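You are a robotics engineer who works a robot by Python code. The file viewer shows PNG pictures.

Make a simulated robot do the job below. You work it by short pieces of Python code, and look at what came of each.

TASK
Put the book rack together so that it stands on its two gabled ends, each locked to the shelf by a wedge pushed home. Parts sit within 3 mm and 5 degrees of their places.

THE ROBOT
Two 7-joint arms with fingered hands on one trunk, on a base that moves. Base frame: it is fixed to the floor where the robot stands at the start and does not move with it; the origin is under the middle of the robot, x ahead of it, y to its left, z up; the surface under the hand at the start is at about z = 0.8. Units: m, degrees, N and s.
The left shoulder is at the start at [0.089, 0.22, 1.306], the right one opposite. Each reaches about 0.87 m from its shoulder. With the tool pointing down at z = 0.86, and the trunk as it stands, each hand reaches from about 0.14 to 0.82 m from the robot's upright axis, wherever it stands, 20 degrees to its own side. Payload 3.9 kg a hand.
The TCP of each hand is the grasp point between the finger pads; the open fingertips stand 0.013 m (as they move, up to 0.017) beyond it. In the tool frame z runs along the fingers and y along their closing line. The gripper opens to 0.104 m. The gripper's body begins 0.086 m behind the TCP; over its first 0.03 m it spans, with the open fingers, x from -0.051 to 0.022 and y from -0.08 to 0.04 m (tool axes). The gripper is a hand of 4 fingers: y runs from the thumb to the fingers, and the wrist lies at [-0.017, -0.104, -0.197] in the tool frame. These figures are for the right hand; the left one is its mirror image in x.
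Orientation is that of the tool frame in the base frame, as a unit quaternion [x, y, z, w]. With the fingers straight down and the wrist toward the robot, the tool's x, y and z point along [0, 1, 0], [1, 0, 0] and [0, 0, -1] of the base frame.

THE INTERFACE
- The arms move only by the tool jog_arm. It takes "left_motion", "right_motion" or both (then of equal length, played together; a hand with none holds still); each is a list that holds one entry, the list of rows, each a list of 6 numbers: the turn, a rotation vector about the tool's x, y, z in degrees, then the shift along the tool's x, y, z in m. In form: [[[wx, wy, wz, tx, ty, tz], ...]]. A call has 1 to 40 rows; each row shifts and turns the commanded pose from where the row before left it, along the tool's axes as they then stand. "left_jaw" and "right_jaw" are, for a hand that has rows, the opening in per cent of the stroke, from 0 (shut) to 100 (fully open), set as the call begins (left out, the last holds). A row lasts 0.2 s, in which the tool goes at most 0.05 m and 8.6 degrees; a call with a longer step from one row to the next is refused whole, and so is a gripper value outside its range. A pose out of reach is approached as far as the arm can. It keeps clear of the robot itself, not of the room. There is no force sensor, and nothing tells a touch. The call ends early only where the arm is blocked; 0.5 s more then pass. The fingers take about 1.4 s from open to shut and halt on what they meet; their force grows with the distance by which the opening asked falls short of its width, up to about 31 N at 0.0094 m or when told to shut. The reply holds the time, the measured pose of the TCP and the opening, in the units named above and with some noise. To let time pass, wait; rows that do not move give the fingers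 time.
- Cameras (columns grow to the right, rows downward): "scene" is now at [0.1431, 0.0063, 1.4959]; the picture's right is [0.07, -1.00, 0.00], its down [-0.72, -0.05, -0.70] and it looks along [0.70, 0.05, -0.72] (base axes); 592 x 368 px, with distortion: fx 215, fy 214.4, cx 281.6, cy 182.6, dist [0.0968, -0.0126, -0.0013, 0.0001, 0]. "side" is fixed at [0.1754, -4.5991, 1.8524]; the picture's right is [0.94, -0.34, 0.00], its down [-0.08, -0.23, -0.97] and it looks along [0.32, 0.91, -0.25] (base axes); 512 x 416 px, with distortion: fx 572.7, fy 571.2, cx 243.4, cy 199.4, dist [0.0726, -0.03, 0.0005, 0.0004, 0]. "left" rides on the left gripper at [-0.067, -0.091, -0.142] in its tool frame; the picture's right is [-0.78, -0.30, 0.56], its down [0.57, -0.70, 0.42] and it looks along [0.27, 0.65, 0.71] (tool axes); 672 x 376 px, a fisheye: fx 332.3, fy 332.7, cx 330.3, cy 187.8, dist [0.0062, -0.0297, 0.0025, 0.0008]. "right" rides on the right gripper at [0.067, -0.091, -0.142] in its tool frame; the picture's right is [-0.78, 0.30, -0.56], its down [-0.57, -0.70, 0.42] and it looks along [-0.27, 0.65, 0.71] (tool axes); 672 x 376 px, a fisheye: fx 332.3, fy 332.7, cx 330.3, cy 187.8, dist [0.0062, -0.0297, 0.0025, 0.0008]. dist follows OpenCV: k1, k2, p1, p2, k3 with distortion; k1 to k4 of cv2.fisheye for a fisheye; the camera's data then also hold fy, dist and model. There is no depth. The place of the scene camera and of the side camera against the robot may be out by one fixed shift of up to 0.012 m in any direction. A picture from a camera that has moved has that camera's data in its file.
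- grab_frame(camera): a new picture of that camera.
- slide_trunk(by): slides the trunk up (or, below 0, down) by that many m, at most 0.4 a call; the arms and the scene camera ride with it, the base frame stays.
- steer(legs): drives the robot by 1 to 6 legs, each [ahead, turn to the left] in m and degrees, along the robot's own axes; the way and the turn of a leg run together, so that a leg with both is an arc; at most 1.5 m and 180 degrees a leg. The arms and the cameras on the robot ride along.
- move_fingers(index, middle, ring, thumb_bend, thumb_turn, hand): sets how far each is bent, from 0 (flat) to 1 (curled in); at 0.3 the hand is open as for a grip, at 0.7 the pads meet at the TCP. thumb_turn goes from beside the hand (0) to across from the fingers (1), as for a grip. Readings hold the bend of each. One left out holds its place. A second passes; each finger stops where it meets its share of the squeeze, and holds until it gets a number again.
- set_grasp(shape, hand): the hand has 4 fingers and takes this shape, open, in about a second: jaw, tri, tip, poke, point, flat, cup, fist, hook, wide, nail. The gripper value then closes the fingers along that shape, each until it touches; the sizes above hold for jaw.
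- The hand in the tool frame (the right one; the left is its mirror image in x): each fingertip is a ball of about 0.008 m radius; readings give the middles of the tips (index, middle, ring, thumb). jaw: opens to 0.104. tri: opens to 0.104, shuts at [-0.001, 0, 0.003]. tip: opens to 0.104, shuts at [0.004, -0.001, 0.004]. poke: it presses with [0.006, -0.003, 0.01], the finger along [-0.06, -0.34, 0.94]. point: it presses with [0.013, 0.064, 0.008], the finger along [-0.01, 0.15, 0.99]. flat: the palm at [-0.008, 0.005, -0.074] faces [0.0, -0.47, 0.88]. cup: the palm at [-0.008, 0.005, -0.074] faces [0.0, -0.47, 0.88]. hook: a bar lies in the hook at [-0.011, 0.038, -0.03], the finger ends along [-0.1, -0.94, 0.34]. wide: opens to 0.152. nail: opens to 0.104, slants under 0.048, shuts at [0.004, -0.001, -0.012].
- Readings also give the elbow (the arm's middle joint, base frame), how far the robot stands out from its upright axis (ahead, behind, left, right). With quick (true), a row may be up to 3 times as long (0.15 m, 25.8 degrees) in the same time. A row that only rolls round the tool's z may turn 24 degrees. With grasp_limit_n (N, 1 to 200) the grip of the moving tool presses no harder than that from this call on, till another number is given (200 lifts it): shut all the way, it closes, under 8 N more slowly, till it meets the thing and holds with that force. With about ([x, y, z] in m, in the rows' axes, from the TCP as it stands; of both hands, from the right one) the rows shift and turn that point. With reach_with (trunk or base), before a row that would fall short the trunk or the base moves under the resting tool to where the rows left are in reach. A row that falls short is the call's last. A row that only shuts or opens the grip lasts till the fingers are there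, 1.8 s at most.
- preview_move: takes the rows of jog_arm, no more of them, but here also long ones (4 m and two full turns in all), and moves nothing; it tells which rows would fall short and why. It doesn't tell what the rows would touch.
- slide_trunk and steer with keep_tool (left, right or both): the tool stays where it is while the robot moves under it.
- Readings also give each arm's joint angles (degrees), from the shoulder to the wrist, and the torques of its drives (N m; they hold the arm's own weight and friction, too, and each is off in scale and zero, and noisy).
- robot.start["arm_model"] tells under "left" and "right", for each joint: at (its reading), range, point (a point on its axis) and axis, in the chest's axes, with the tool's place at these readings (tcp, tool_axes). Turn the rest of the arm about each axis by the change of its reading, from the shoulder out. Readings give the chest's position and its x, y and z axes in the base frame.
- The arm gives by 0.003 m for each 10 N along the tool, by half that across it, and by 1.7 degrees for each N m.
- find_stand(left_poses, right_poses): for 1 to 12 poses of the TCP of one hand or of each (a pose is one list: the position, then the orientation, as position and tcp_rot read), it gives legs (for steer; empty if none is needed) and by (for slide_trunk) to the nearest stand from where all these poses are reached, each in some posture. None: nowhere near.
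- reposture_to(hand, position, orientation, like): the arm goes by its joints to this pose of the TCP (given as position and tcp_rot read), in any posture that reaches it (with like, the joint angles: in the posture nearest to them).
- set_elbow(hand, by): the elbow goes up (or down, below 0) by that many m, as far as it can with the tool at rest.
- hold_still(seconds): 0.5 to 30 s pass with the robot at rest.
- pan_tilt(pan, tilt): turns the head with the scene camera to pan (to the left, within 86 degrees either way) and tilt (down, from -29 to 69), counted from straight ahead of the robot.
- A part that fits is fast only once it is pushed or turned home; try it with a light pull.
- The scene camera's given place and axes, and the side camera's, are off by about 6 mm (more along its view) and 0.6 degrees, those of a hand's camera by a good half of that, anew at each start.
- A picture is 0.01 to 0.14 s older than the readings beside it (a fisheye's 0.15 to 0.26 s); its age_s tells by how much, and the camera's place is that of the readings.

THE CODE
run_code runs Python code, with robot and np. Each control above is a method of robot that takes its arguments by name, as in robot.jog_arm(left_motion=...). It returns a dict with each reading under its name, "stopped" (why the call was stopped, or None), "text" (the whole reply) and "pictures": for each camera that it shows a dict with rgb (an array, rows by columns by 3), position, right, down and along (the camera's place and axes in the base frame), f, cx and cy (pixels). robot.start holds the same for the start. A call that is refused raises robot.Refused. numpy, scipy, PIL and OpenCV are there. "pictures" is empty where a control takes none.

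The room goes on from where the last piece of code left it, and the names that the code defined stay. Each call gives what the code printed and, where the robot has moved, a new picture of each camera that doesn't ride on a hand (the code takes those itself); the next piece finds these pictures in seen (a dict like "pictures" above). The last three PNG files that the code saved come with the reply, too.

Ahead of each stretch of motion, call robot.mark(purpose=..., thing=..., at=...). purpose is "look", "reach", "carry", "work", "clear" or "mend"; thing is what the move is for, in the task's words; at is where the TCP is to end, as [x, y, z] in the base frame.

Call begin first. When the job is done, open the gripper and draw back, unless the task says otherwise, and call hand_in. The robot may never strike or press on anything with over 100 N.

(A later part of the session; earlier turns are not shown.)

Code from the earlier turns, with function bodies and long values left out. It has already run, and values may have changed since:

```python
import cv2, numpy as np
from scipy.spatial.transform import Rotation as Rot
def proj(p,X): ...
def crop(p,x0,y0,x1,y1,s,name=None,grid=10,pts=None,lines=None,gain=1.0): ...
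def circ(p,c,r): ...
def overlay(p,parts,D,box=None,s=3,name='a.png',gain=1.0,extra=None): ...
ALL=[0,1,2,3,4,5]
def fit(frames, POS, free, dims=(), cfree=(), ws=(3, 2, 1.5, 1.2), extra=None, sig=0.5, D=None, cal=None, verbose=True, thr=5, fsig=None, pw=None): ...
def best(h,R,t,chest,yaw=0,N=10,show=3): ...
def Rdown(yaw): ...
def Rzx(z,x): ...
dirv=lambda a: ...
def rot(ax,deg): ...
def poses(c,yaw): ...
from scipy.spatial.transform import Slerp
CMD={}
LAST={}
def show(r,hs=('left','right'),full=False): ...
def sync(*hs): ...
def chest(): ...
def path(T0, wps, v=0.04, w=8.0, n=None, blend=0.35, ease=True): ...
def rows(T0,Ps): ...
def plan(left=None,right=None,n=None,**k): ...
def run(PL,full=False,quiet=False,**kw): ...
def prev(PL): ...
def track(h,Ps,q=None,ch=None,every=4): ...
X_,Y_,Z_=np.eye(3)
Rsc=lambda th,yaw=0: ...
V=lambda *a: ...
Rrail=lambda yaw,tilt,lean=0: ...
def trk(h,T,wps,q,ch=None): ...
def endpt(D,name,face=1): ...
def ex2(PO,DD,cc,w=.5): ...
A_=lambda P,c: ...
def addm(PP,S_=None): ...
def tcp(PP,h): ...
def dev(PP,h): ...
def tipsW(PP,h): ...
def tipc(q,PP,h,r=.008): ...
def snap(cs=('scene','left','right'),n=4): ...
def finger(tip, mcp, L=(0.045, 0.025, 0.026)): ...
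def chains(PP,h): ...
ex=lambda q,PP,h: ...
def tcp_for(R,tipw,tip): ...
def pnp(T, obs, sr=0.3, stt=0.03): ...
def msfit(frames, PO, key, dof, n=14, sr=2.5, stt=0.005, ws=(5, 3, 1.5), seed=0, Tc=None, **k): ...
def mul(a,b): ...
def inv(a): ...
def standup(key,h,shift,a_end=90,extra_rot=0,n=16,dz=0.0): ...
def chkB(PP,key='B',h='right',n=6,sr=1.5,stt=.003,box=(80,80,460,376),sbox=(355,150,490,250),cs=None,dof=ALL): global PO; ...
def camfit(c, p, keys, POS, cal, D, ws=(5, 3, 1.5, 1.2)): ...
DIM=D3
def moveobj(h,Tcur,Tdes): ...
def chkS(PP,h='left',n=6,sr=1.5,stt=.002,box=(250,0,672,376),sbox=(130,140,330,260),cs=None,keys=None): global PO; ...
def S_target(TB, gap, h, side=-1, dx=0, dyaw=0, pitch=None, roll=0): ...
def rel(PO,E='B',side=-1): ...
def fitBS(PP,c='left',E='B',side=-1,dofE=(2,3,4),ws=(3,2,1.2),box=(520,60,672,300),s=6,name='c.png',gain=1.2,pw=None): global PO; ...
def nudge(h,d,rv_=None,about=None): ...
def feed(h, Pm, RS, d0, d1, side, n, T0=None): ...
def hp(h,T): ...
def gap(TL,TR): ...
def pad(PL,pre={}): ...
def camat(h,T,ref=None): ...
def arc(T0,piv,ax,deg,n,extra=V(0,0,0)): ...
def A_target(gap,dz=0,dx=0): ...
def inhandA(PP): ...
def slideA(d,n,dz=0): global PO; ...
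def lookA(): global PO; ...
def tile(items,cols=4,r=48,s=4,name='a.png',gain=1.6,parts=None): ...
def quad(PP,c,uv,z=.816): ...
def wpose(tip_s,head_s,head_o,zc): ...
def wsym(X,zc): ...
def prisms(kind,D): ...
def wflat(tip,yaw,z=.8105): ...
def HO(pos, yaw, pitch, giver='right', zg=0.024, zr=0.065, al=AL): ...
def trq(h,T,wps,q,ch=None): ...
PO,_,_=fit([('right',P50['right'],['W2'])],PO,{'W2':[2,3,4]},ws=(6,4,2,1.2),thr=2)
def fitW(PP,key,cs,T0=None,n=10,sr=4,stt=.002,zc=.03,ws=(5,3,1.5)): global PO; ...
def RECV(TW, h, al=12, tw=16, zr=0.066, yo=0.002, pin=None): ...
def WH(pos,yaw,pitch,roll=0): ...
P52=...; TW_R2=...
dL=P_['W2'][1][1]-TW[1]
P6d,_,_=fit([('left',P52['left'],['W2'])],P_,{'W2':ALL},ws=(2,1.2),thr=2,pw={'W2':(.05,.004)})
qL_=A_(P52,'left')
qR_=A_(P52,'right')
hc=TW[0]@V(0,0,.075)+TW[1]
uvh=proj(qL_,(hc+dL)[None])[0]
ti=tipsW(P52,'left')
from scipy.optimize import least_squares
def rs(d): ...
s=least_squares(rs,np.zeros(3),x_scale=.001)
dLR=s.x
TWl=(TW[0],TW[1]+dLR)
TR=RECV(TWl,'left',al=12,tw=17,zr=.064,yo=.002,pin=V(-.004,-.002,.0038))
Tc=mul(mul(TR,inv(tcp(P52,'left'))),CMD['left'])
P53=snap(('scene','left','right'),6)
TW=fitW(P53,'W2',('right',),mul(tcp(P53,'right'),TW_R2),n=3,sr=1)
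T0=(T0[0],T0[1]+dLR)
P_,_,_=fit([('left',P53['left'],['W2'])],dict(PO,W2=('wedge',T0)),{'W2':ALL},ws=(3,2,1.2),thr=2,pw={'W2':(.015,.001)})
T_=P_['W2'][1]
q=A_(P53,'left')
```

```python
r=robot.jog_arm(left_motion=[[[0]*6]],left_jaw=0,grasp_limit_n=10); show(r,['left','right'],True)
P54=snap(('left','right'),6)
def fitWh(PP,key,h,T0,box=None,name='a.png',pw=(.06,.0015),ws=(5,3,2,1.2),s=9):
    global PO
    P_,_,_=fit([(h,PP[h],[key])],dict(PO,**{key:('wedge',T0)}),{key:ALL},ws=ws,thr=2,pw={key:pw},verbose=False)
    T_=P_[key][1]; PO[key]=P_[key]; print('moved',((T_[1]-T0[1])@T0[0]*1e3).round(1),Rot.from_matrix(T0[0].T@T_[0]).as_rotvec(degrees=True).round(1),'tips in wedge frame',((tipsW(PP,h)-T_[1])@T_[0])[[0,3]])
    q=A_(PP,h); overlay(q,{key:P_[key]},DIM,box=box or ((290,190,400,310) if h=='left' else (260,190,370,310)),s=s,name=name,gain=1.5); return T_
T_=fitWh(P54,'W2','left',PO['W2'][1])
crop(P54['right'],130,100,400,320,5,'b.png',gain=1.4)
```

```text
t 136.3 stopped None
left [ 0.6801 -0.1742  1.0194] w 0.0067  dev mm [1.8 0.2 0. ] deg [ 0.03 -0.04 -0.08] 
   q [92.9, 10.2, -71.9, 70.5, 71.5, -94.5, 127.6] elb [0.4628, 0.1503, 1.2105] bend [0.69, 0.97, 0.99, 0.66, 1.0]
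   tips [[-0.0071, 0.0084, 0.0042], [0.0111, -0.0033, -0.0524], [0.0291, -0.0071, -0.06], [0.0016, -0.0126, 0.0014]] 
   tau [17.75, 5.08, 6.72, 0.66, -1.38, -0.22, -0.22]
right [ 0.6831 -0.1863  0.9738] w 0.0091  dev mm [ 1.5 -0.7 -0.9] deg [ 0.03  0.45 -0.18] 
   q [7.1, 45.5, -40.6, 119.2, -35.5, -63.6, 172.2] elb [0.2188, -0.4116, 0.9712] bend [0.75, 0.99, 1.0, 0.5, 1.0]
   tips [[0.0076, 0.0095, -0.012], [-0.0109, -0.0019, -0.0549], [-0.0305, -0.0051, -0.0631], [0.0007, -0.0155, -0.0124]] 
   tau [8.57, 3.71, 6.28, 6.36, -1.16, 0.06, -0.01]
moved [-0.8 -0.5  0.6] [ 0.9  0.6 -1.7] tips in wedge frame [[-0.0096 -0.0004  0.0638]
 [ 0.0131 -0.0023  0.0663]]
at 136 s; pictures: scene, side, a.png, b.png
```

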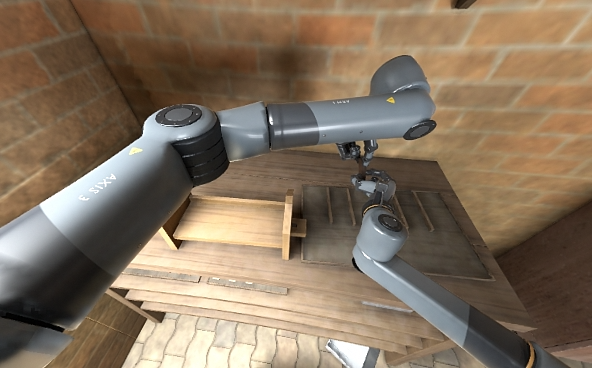

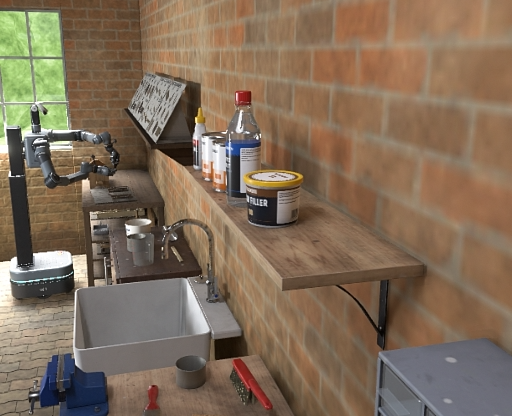

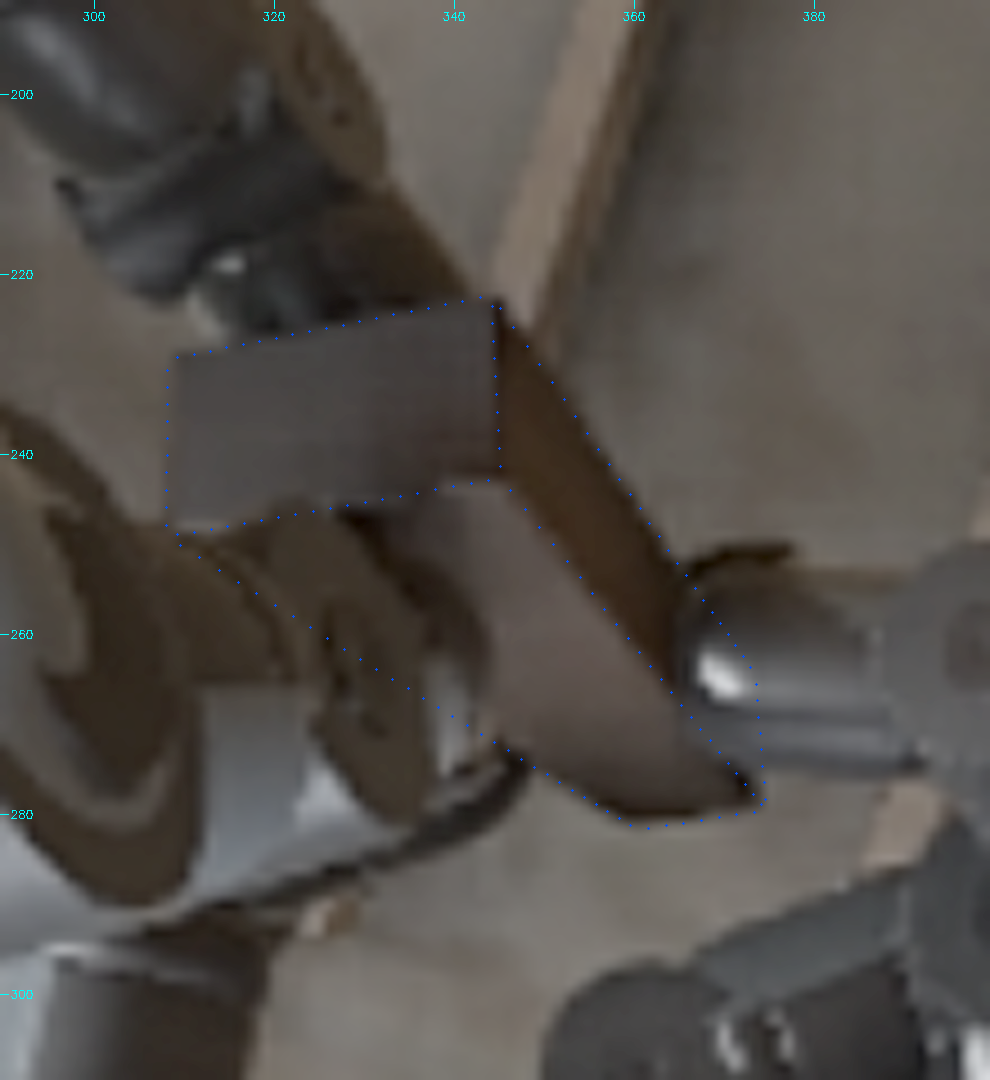

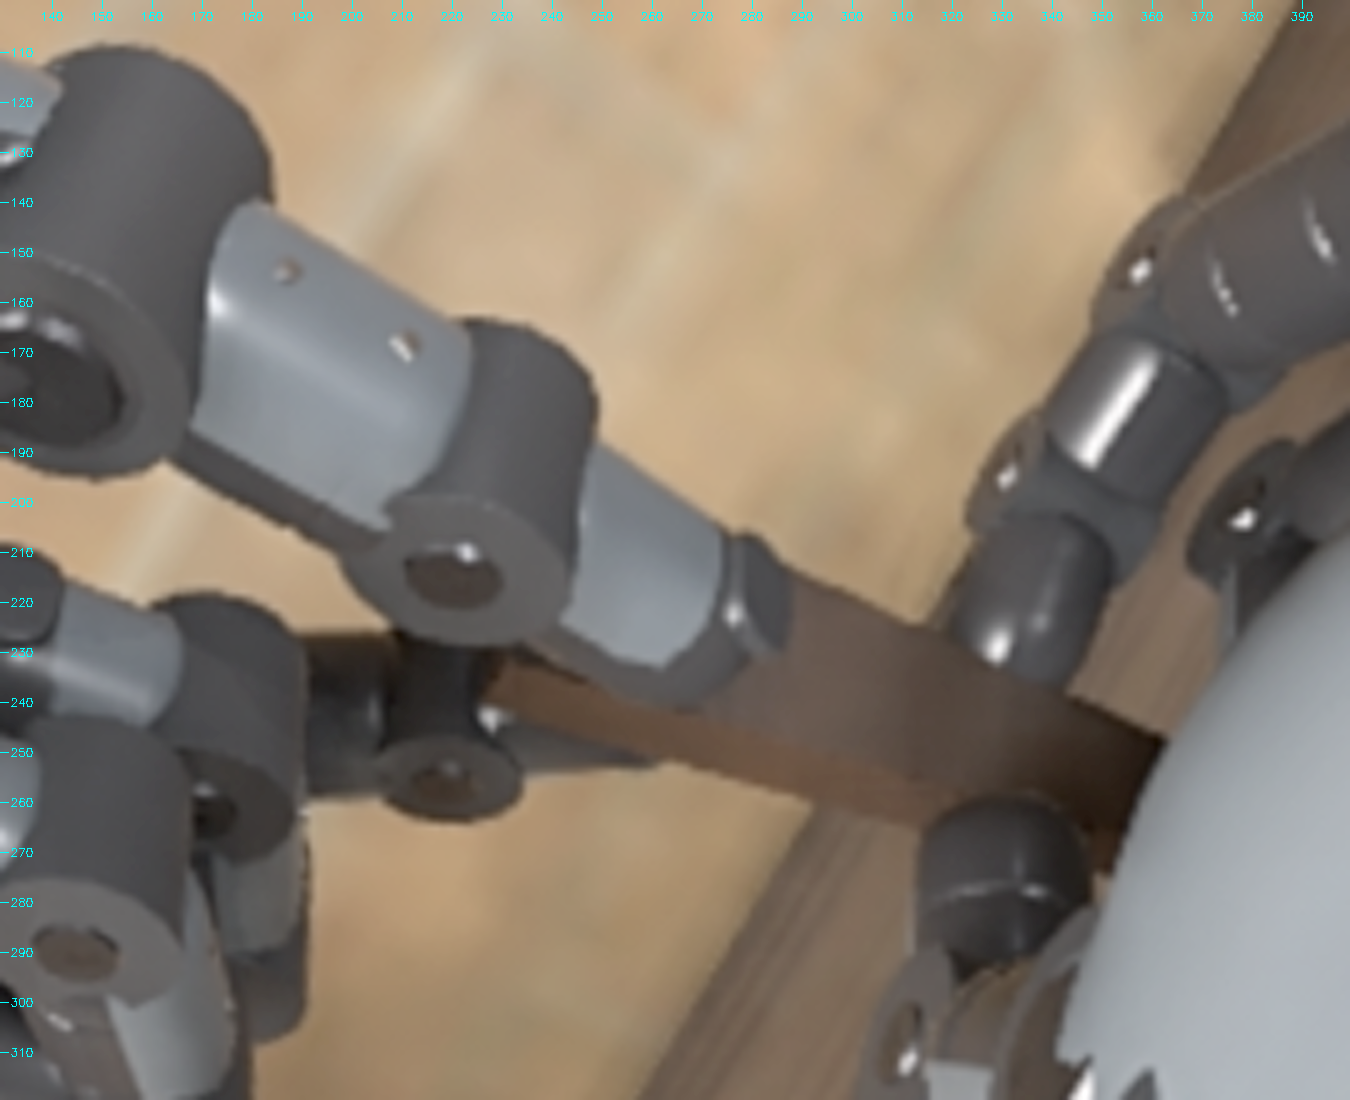

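```python
r=robot.jog_arm(right_motion=[[[0]*6]],right_jaw=32); show(r,['left','right'],True)
P55=snap(('left','right'),8)
T_=fitWh(P55,'W2','left',PO['W2'][1],pw=(.15,.004),ws=(8,5,3,2,1.2))
q=A_(P55,'right'); overlay(q,{'W2':('wedge',(T_[0],T_[1]-dLR))},DIM,box=(180,140,400,320),s=6,name='b.png',gain=1.4)
```

```text
t 137.7 stopped None
left [ 0.6801 -0.1742  1.0196] w 0.0066  dev mm [1.8 0.2 0.2] deg [ 0.03 -0.04 -0.08] 
   q [92.9, 10.3, -71.9, 70.6, 71.5, -94.5, 127.6] elb [0.4657, 0.1479, 1.2119] bend [0.69, 1.0, 1.0, 0.66, 1.0]
   tips [[-0.0071, 0.0084, 0.0042], [0.0111, -0.0021, -0.0565], [0.0307, -0.0047, -0.064], [0.0016, -0.0126, 0.0014]] 
   tau [17.14, 5.46, 6.68, 0.59, -1.37, -0.14, -0.26]
right [ 0.6831 -0.1864  0.9736] w 0.0335  dev mm [ 1.5 -0.8 -1.1] deg [ 0.03  0.45 -0.18] 
   q [7.0, 45.5, -40.6, 119.2, -35.5, -63.6, 172.3] elb [0.2188, -0.4116, 0.9712] bend [0.7, 0.93, 0.95, 0.49, 1.0]
   tips [[0.0088, 0.0232, -0.0125], [-0.0113, -0.0042, -0.0452], [-0.0294, -0.0073, -0.0537], [-0.0001, -0.0258, -0.013]] 
   tau [8.88, 4.39, 6.37, 6.55, -1.27, 0.11, 0.02]
moved [ 1.1 -0.8  1.4] [-1.  -0.4 -5.6] tips in wedge frame [[-0.0103 -0.0017  0.0627]
 [ 0.0125 -0.0014  0.0649]]
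at 138 s; pictures: scene, side, a.png, b.png
```

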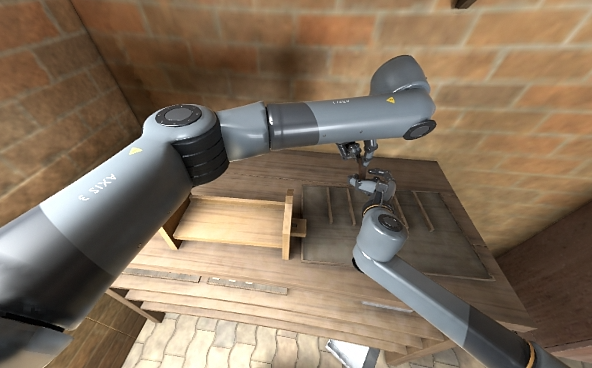

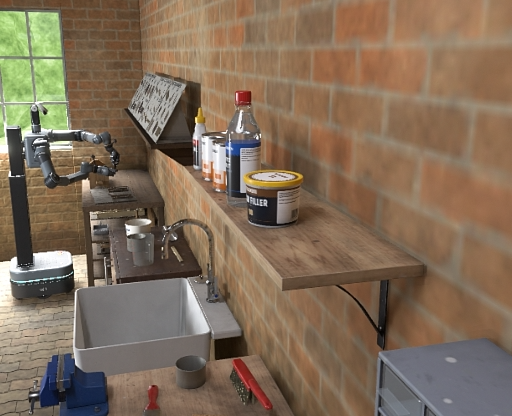

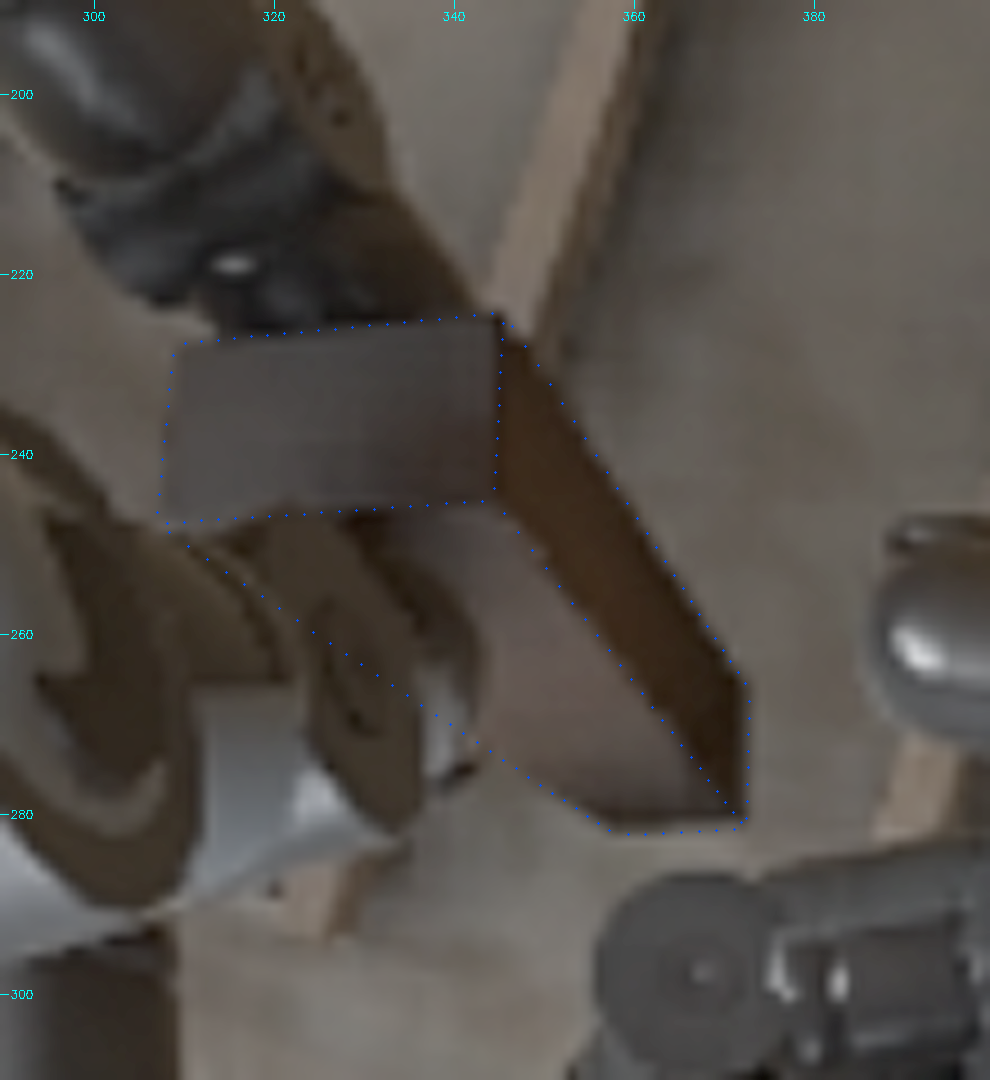

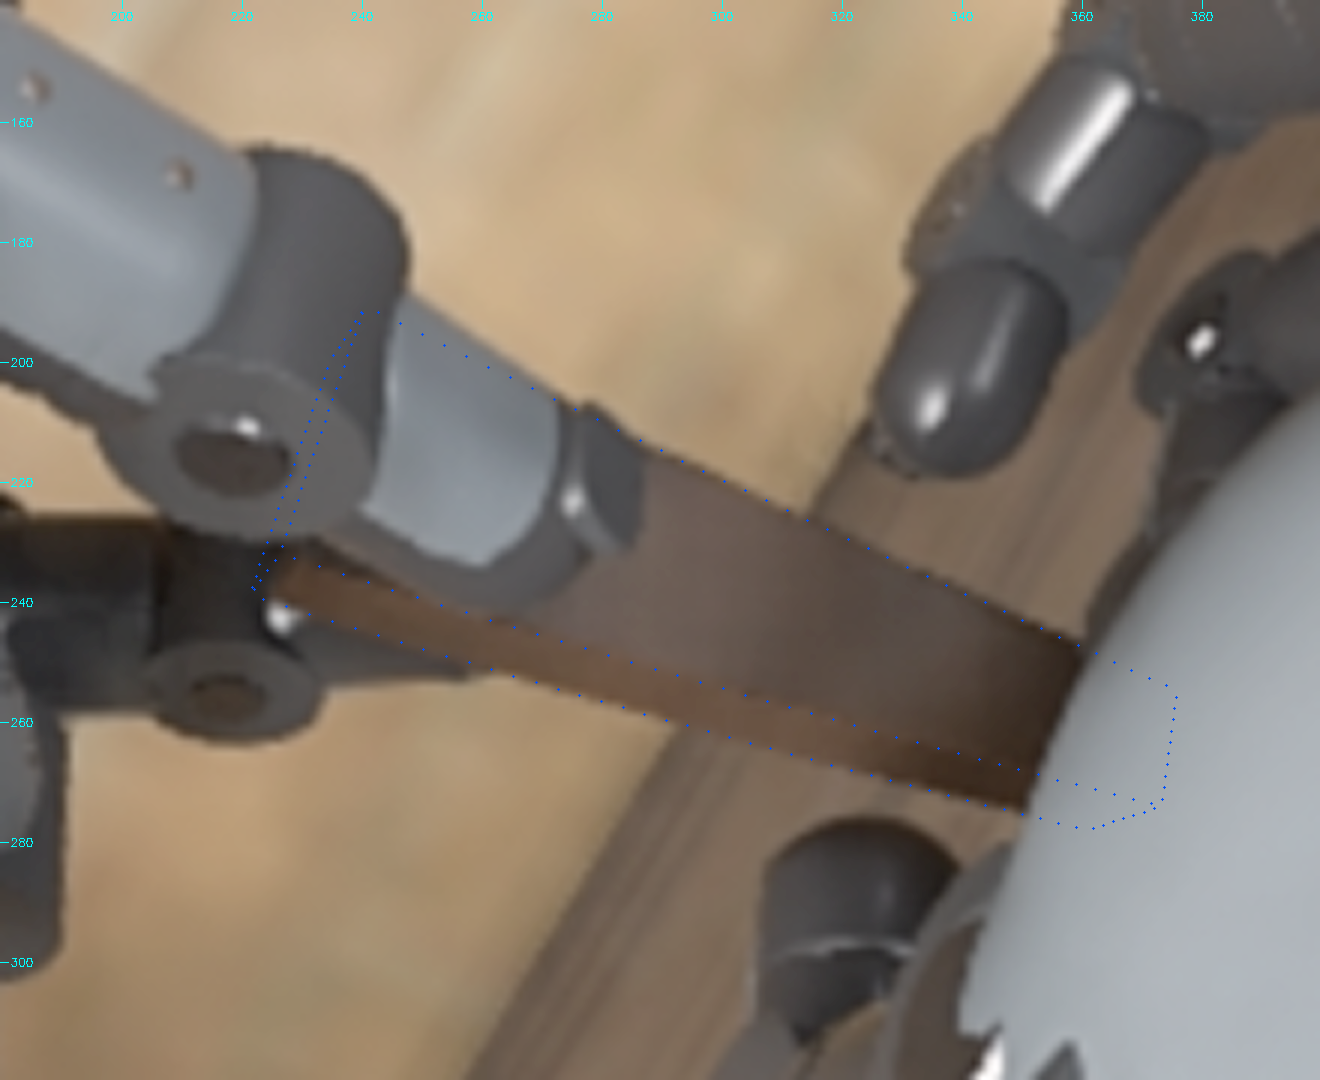

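```python
T_=PO['W2'][1]; vray=T_[1]-A_(P55,'left')['position']; vray/=np.linalg.norm(vray); T_=(T_[0],T_[1]+vray*.001)
TW_L=mul(inv(tcp(P55,'left')),T_); print(TW_L)
def Wgoal(side,depth,theta,yin=None,dx=0):
    # wedge pose: tip 'depth' below the tenon's top, axis tilted outward by theta, tip centre yin from the end's face
    RS,tS=PO['S'][1]; R=RS@rot(X_,-side*theta)@np.c_[-X_,-Y_,Z_]
    return R,RS@V(dx,side*(DIM['L']/2+DIM['ET']+yin),DIM['T']-depth)+tS
Tg=Wgoal(1,-.015,12,.0085+.003); TL=mul(Tg,inv(TW_L)); print(TL[1],'cam',TL[0]@V(-.067,-.091,-.142)+TL[1],'wrist',TL[0]@V(.017,-.104,-.197)+TL[1])
up=PO['W2'][1][0][:,2]; c0=CMD['left']
Rm=Slerp([0,1],Rot.from_matrix([c0[0],TL[0]]))(.85).as_matrix()
Wl=[(c0[0],c0[1]+up*.075),(Rm,V(.61,.385,1.085)),(TL[0],TL[1]+V(0,.012,.05)),TL]
qL=np.radians(LAST['left_joint angles']); trk('left',c0,Wl,qL)
pl=path(c0,Wl,v=.04,w=7,blend=.3); print(len(pl)); print(np.array([mul(p,TW_L)[1] for p in pl]).round(3))
Tend=mul(Wgoal(1,.05,12,.006),inv(TW_L))
prev({'left':pl+path(TL,[Tend],n=4)})
```

```text
(array([[ 0.4154, -0.8855, -0.208 ],
       [-0.9092, -0.4113, -0.0645],
       [-0.0284,  0.2159, -0.976 ]]), array([0.009 , 0.0028, 0.0663]))
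[0.5855 0.367  0.9407] cam [0.5253 0.3377 1.1094] wrist [0.4806 0.4264 1.1288]
      e0.000 m20 [104.  14. -75.  66.  83. -94. 123.] elb [0.46 0.15 1.27] wr [ 0.64 -0.15  1.31]
      e0.000 m14 [ 84. 117. -82. 124.  97. -53.  61.] elb [0.16 0.49 1.29] wr [0.51 0.44 1.28]
      e0.000 m13 [ 73. 119. -90. 131.  84. -33.  64.] elb [0.15 0.49 1.29] wr [0.48 0.44 1.18]
      e0.000 m13 [ 67. 115. -94. 130.  69. -27.  76.] elb [0.17 0.5  1.28] wr [0.48 0.43 1.13]
22
[[ 0.669 -0.188  0.968]
 [ 0.675 -0.183  0.996]
 [ 0.681 -0.17   1.024]
 [ 0.677 -0.134  1.027]
 [ 0.672 -0.096  1.026]
 [ 0.666 -0.058  1.026]
 [ 0.661 -0.02   1.025]
 [ 0.656  0.018  1.025]
 [ 0.651  0.056  1.024]
 [ 0.646  0.093  1.024]
 [ 0.641  0.131  1.023]
 [ 0.635  0.169  1.023]
 [ 0.63   0.207  1.022]
 [ 0.625  0.245  1.022]
 [ 0.62   0.283  1.021]
 [ 0.615  0.32   1.021]
 [ 0.609  0.354  1.017]
 [ 0.601  0.365  0.992]
 [ 0.592  0.362  0.955]
 [ 0.586  0.358  0.918]
 [ 0.585  0.351  0.89 ]
 [ 0.585  0.348  0.877]]
every row is in reach
left fingertips at the last pose, as now bent (base frame): [[0.597, 0.358, 0.875], [0.58, 0.394, 0.925], [0.57, 0.412, 0.924], [0.574, 0.358, 0.877]]
at 138 s; pictures: scene, side
```

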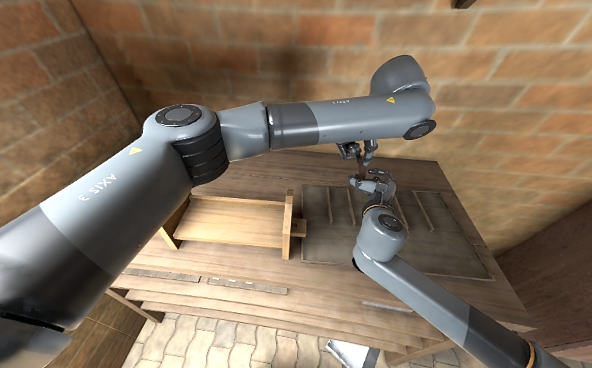

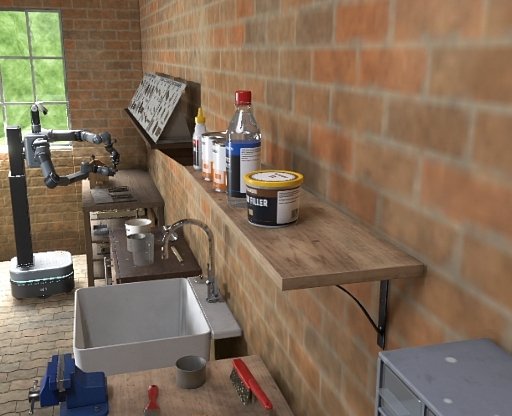

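```python
robot.mark(purpose='carry',thing='wedge',at=list(TL[1]))
r=run({'left':pl},full=True)
P56=snap(('scene','left'),8); dev(P56,'left')
PO['W2']=('wedge',mul(tcp(P56,'left'),TW_L))
overlay(A_(P56,'left'),{k:PO[k] for k in('A','S','W2')},DIM,box=(200,100,560,376),s=4,name='a.png',gain=1.3)
crop(P56['left'],300,210,430,330,9,'b.png',gain=1.4)
```

```text
t 142.5 stopped None
left [0.5868 0.3674 0.9421] w 0.0067  dev mm [1.3 0.4 1.4] deg [ 0.04  0.18 -0.18] 
   q [36.9, 115.4, -61.9, 130.0, 73.2, -25.3, 75.4] elb [0.1747, 0.4933, 1.2917] bend [0.69, 1.0, 1.0, 0.66, 1.0]
   tips [[-0.0071, 0.0084, 0.0042], [0.0106, -0.0022, -0.0574], [0.0307, -0.0047, -0.064], [0.0003, -0.0128, 0.0026]] 
   tau [7.19, 10.06, 6.41, -0.58, -1.01, 0.54, -0.21]
left tcp [0.5869 0.3664 0.9434] dev [ 1.4 -0.6  2.6] [-0.07  0.11 -0.27]
at 143 s; pictures: scene, side, a.png, b.png
```

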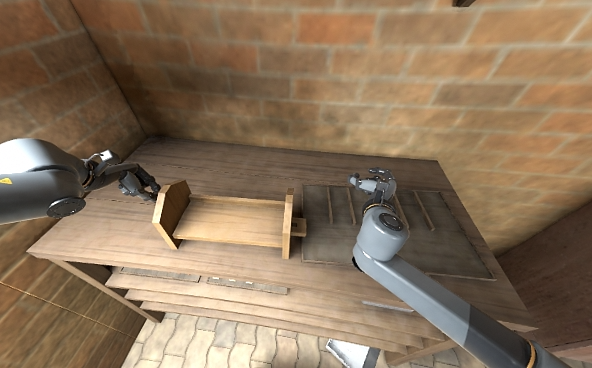

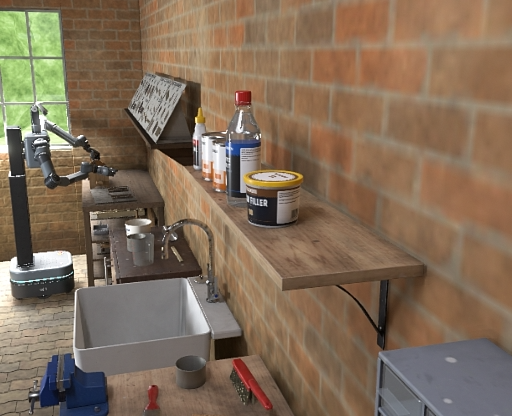

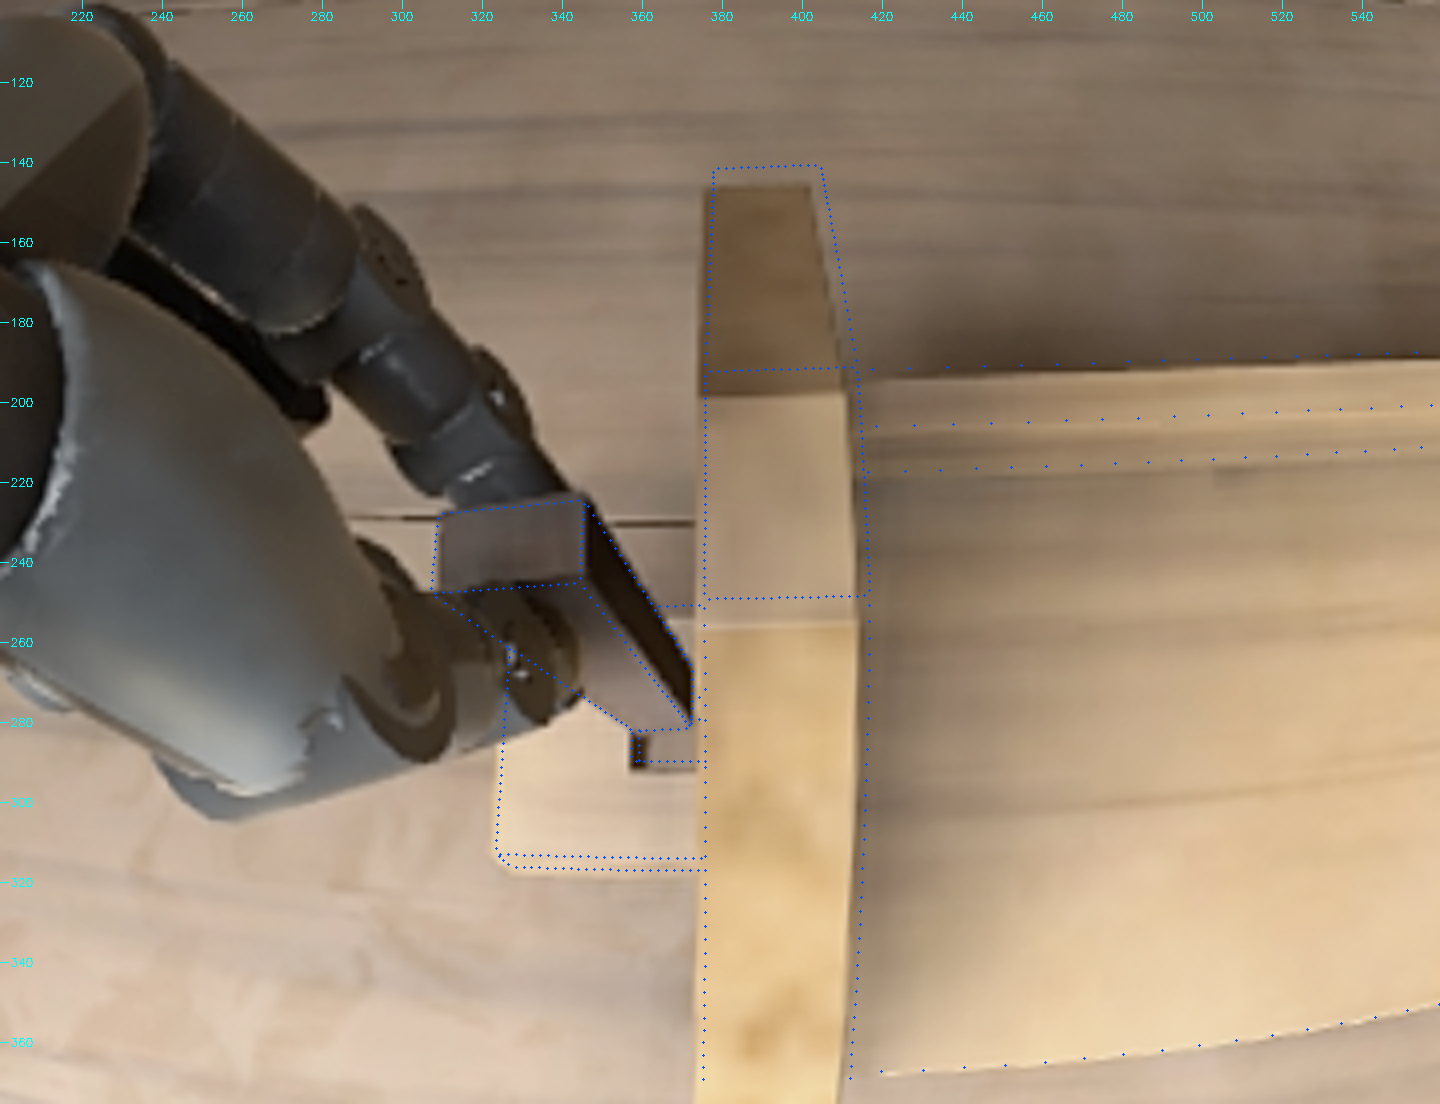

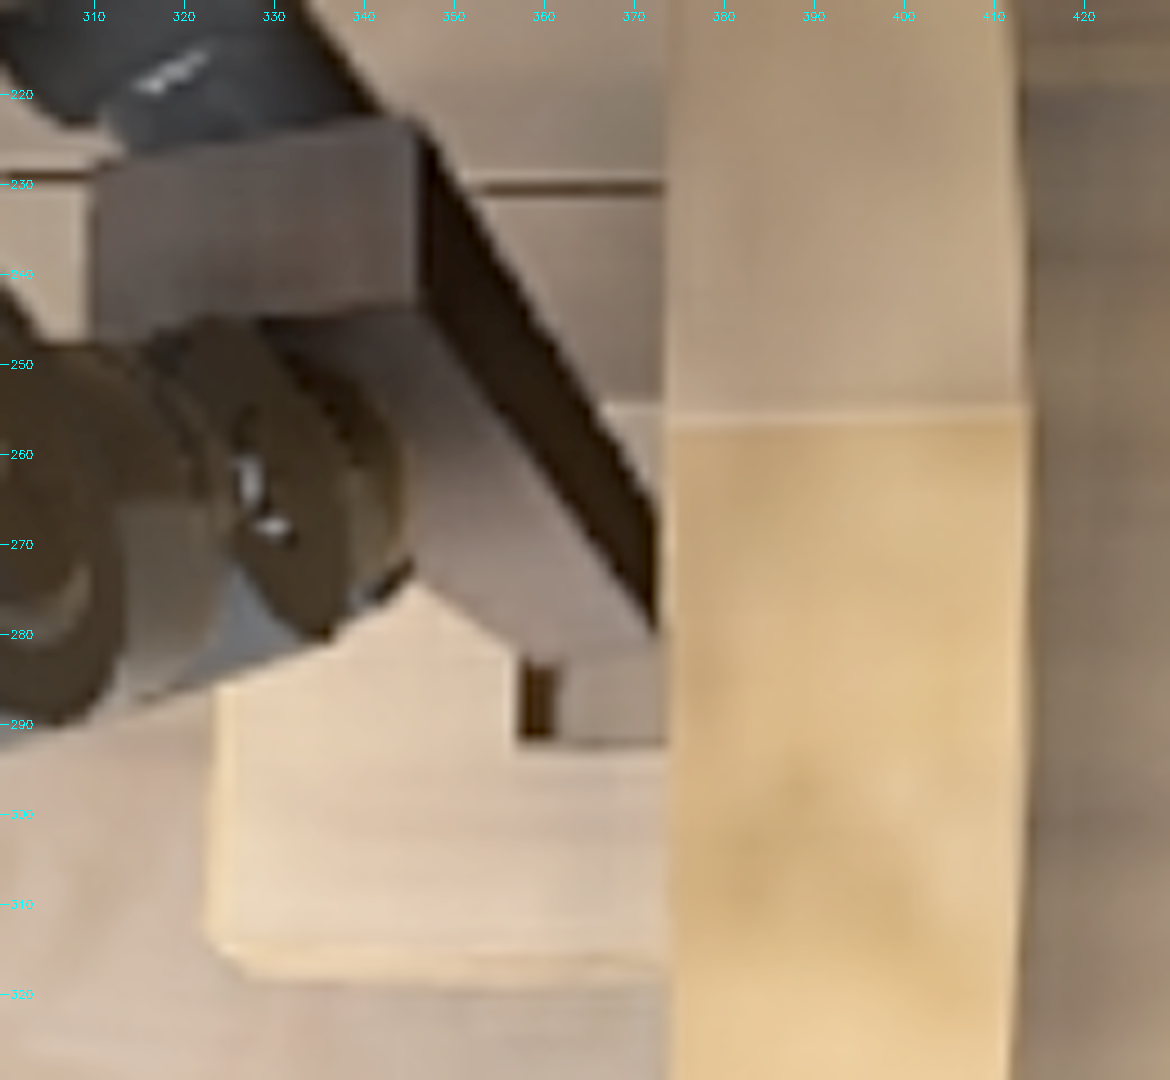

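```python
def wrel(key,side):
    RS,tS=PO['S'][1]; R,t=PO[key][1]; E='A' if side==1 else 'B'; RE,tE=PO[E][1]
    p=(t-tS)@RS; a=RS.T@R
    face=((t-tE)@RE)[1]*side-DIM['ET']/2
    print('tip: dx %.1f  from shoulder-ET %.1f  from face %.1f  depth %.1f | tilt out %.1f  tilt x %.1f  yaw %.1f'%(p[0]*1e3,(side*p[1]-DIM['L']/2-DIM['ET'])*1e3,face*1e3,(DIM['T']-p[2])*1e3,np.degrees(np.arcsin(side*a[1,2])),np.degrees(np.arcsin(a[0,2])),np.degrees(np.arctan2(-a[1,0],-a[0,0]))))
def fitRack(PP,h,E,key,ws=(7,5,3,2)):
    global PO
    PO,_,_=fit([(h,PP[h],[E,'S',key])],PO,{E:[3,4,5],'S':[3,4,5]},ws=ws,verbose=False,pw={E:(.01,.004),'S':(.01,.004)})
    PO,_,_=fit([(h,PP[h],[E,'S',key])],PO,{E:ALL,'S':ALL},ws=(2,1.5,1.2),pw={E:(.005,.002),'S':(.005,.002)}); rel(PO,E,1 if E=='A' else -1)
fitRack(P56,'left','A','W2')
T_=fitWh(P56,'W2','left',PO['W2'][1],pw=(.02,.0006),ws=(3,2,1.2),name='b.png'); wrel('W2',1)
overlay(A_(P56,'left'),{k:PO[k] for k in('A','S','W2')},DIM,box=(300,130,672,376),s=4,name='a.png',gain=1.3)
overlay(A_(P56,'left'),{k:PO[k] for k in('A','S','W2')},DIM,box=(300,210,430,330),s=9,name='b.png',gain=1.3)
```

```text
res [(0, 'A', 168, 0.19), (0, 'S', 214, 0.2), (0, 'W2', 48, 0.49)]
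A [0.5835 0.3284 0.7961] rot [-0.22 -0.09 -2.27] sd [0.18 0.18 0.08 0.67 0.53 0.57]
S [0.5778 0.1697 0.8417] rot [-0.02 -0.01 -2.17] sd [0.18 0.27 0.06 0.16 0.25 0.36]
tip: dx 0.4  gap(lo-,lo+,hi-,hi+) [-61.3 -61.4 -61.2 -61.3] floor [0.8 0.7] roof [0.8 0.9] rel rot [0.2  0.08 0.09]
moved [ 0.2  0.2 -0. ] [-0.1 -0.8  1.6] tips in wedge frame [[-0.0094 -0.0015  0.0638]
 [ 0.0131 -0.0003  0.0648]]
tip: dx 1.8  from shoulder-ET 9.1  from face 9.7  depth -20.4 | tilt out 11.9  tilt x 1.0  yaw 1.0
at 143 s; pictures: a.png, b.png
```

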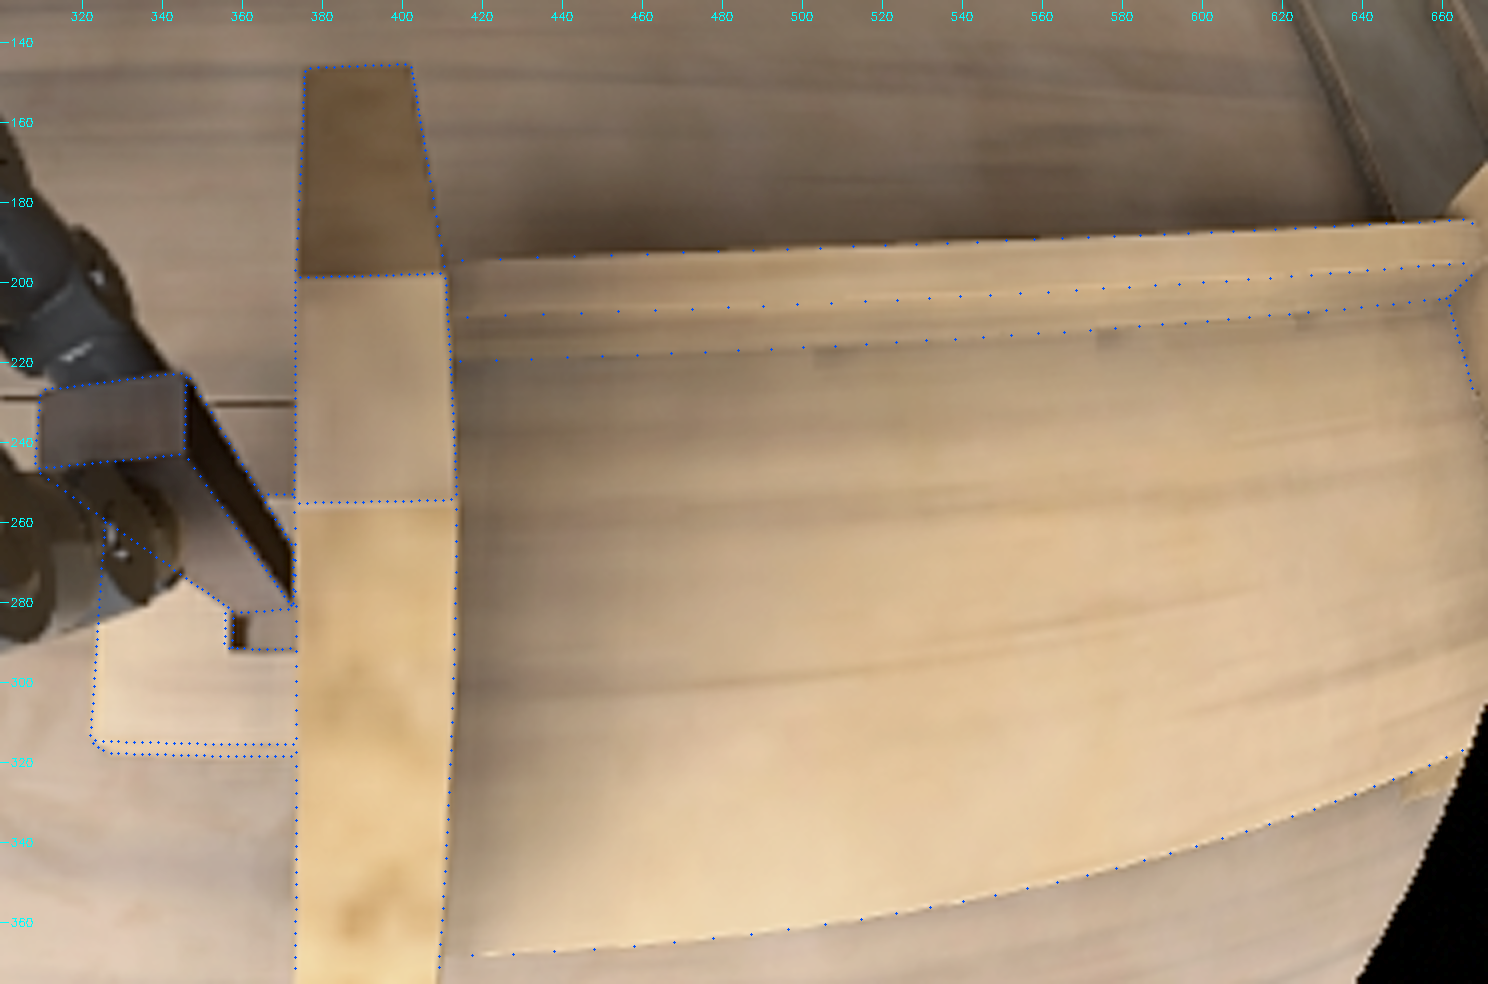

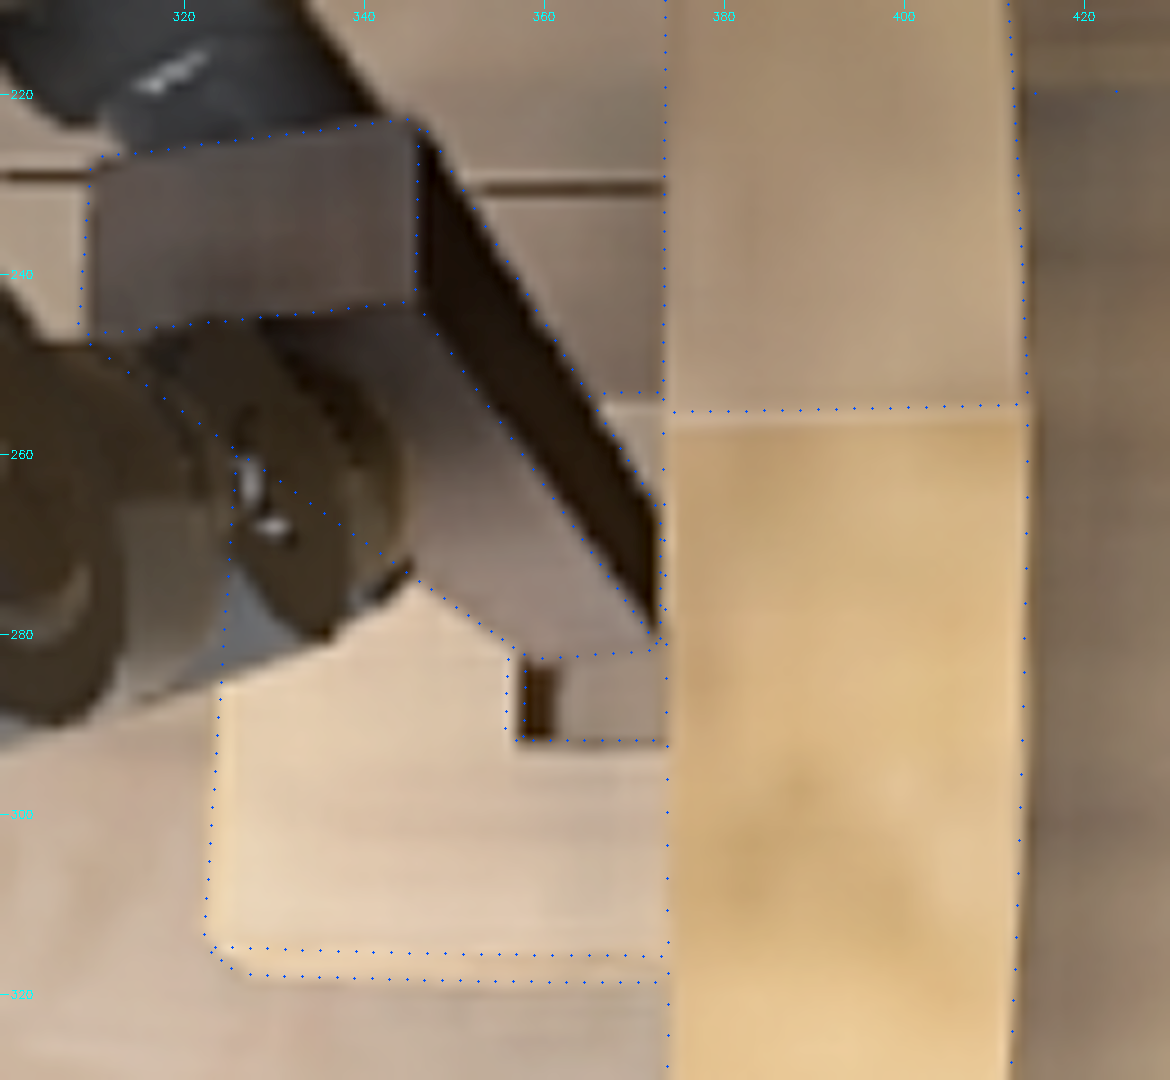

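```python
def moveW(h,key,Tg,n,**kw):
    global PO
    T=moveobj(h,PO[key][1],Tg); r=run(plan(**{h:[T]},n=n),**kw); PO[key]=('wedge',Tg); return r
def lookW(h,key,E,side,n=8,pw=(.02,.0006)):
    global PO
    PP=snap(('scene',h),n); dev(PP,h)
    PO[key]=('wedge',mul(tcp(PP,h),TWH[h]))
    fitRack(PP,h,E,key,ws=(4,3,2))
    T_=fitWh(PP,key,h,PO[key][1],pw=pw,ws=(3,2,1.2),name=None); wrel(key,side); TWH[h]=mul(inv(tcp(PP,h)),T_)
    bx=(300,210,430,330) if h=='left' else (230,210,360,330)
    overlay(A_(PP,h),{k:PO[k] for k in(E,'S',key)},DIM,box=bx,s=9,name='a.png',gain=1.3); crop(PP[h],*bx,9,'b.png',gain=1.4)
    return PP
TWH={'left':mul(inv(tcp(P56,'left')),PO['W2'][1])}
moveW('left','W2',Wgoal(1,-.0055,12,.0075,dx=-.0003),3)
P57=lookW('left','W2','A',1)
```

```text
t 143.5 stopped None
left [0.5828 0.3653 0.9274] w 0.0067  dev mm [ 0.5 -0.3  1.6] deg [-0.28  0.13 -0.2 ] 
   q [34.8, 114.7, -63.8, 129.8, 66.6, -21.1, 78.8] elb [0.1772, 0.4964, 1.2877] bend [0.69, 1.0, 1.0, 0.66, 1.0]
left tcp [0.5845 0.3654 0.9263] dev [ 2.2 -0.2  0.6] [-0.22  0.11 -0.36]
res [(0, 'A', 169, 0.2), (0, 'S', 226, 0.18), (0, 'W2', 67, 0.28)]
A [0.5845 0.3294 0.7961] rot [-0.23 -0.2  -2.54] sd [0.18 0.2  0.08 0.69 0.51 0.48]
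S [0.5777 0.1693 0.8425] rot [-0.05 -0.09 -2.47] sd [0.17 0.25 0.06 0.13 0.29 0.3 ]
tip: dx 0.2  gap(lo-,lo+,hi-,hi+) [-59.8 -59.9 -59.8 -59.9] floor [1.6 1.5] roof [-0.   0.1] rel rot [0.18 0.11 0.08]
moved [0.2 0.  0. ] [ 0.  -0.2  0.8] tips in wedge frame [[-0.0094 -0.0014  0.0638]
 [ 0.0131 -0.0005  0.0648]]
tip: dx -0.4  from shoulder-ET 8.1  from face 7.3  depth -2.7 | tilt out 12.1  tilt x 0.2  yaw 0.9
at 144 s; pictures: scene, side, a.png, b.png
```

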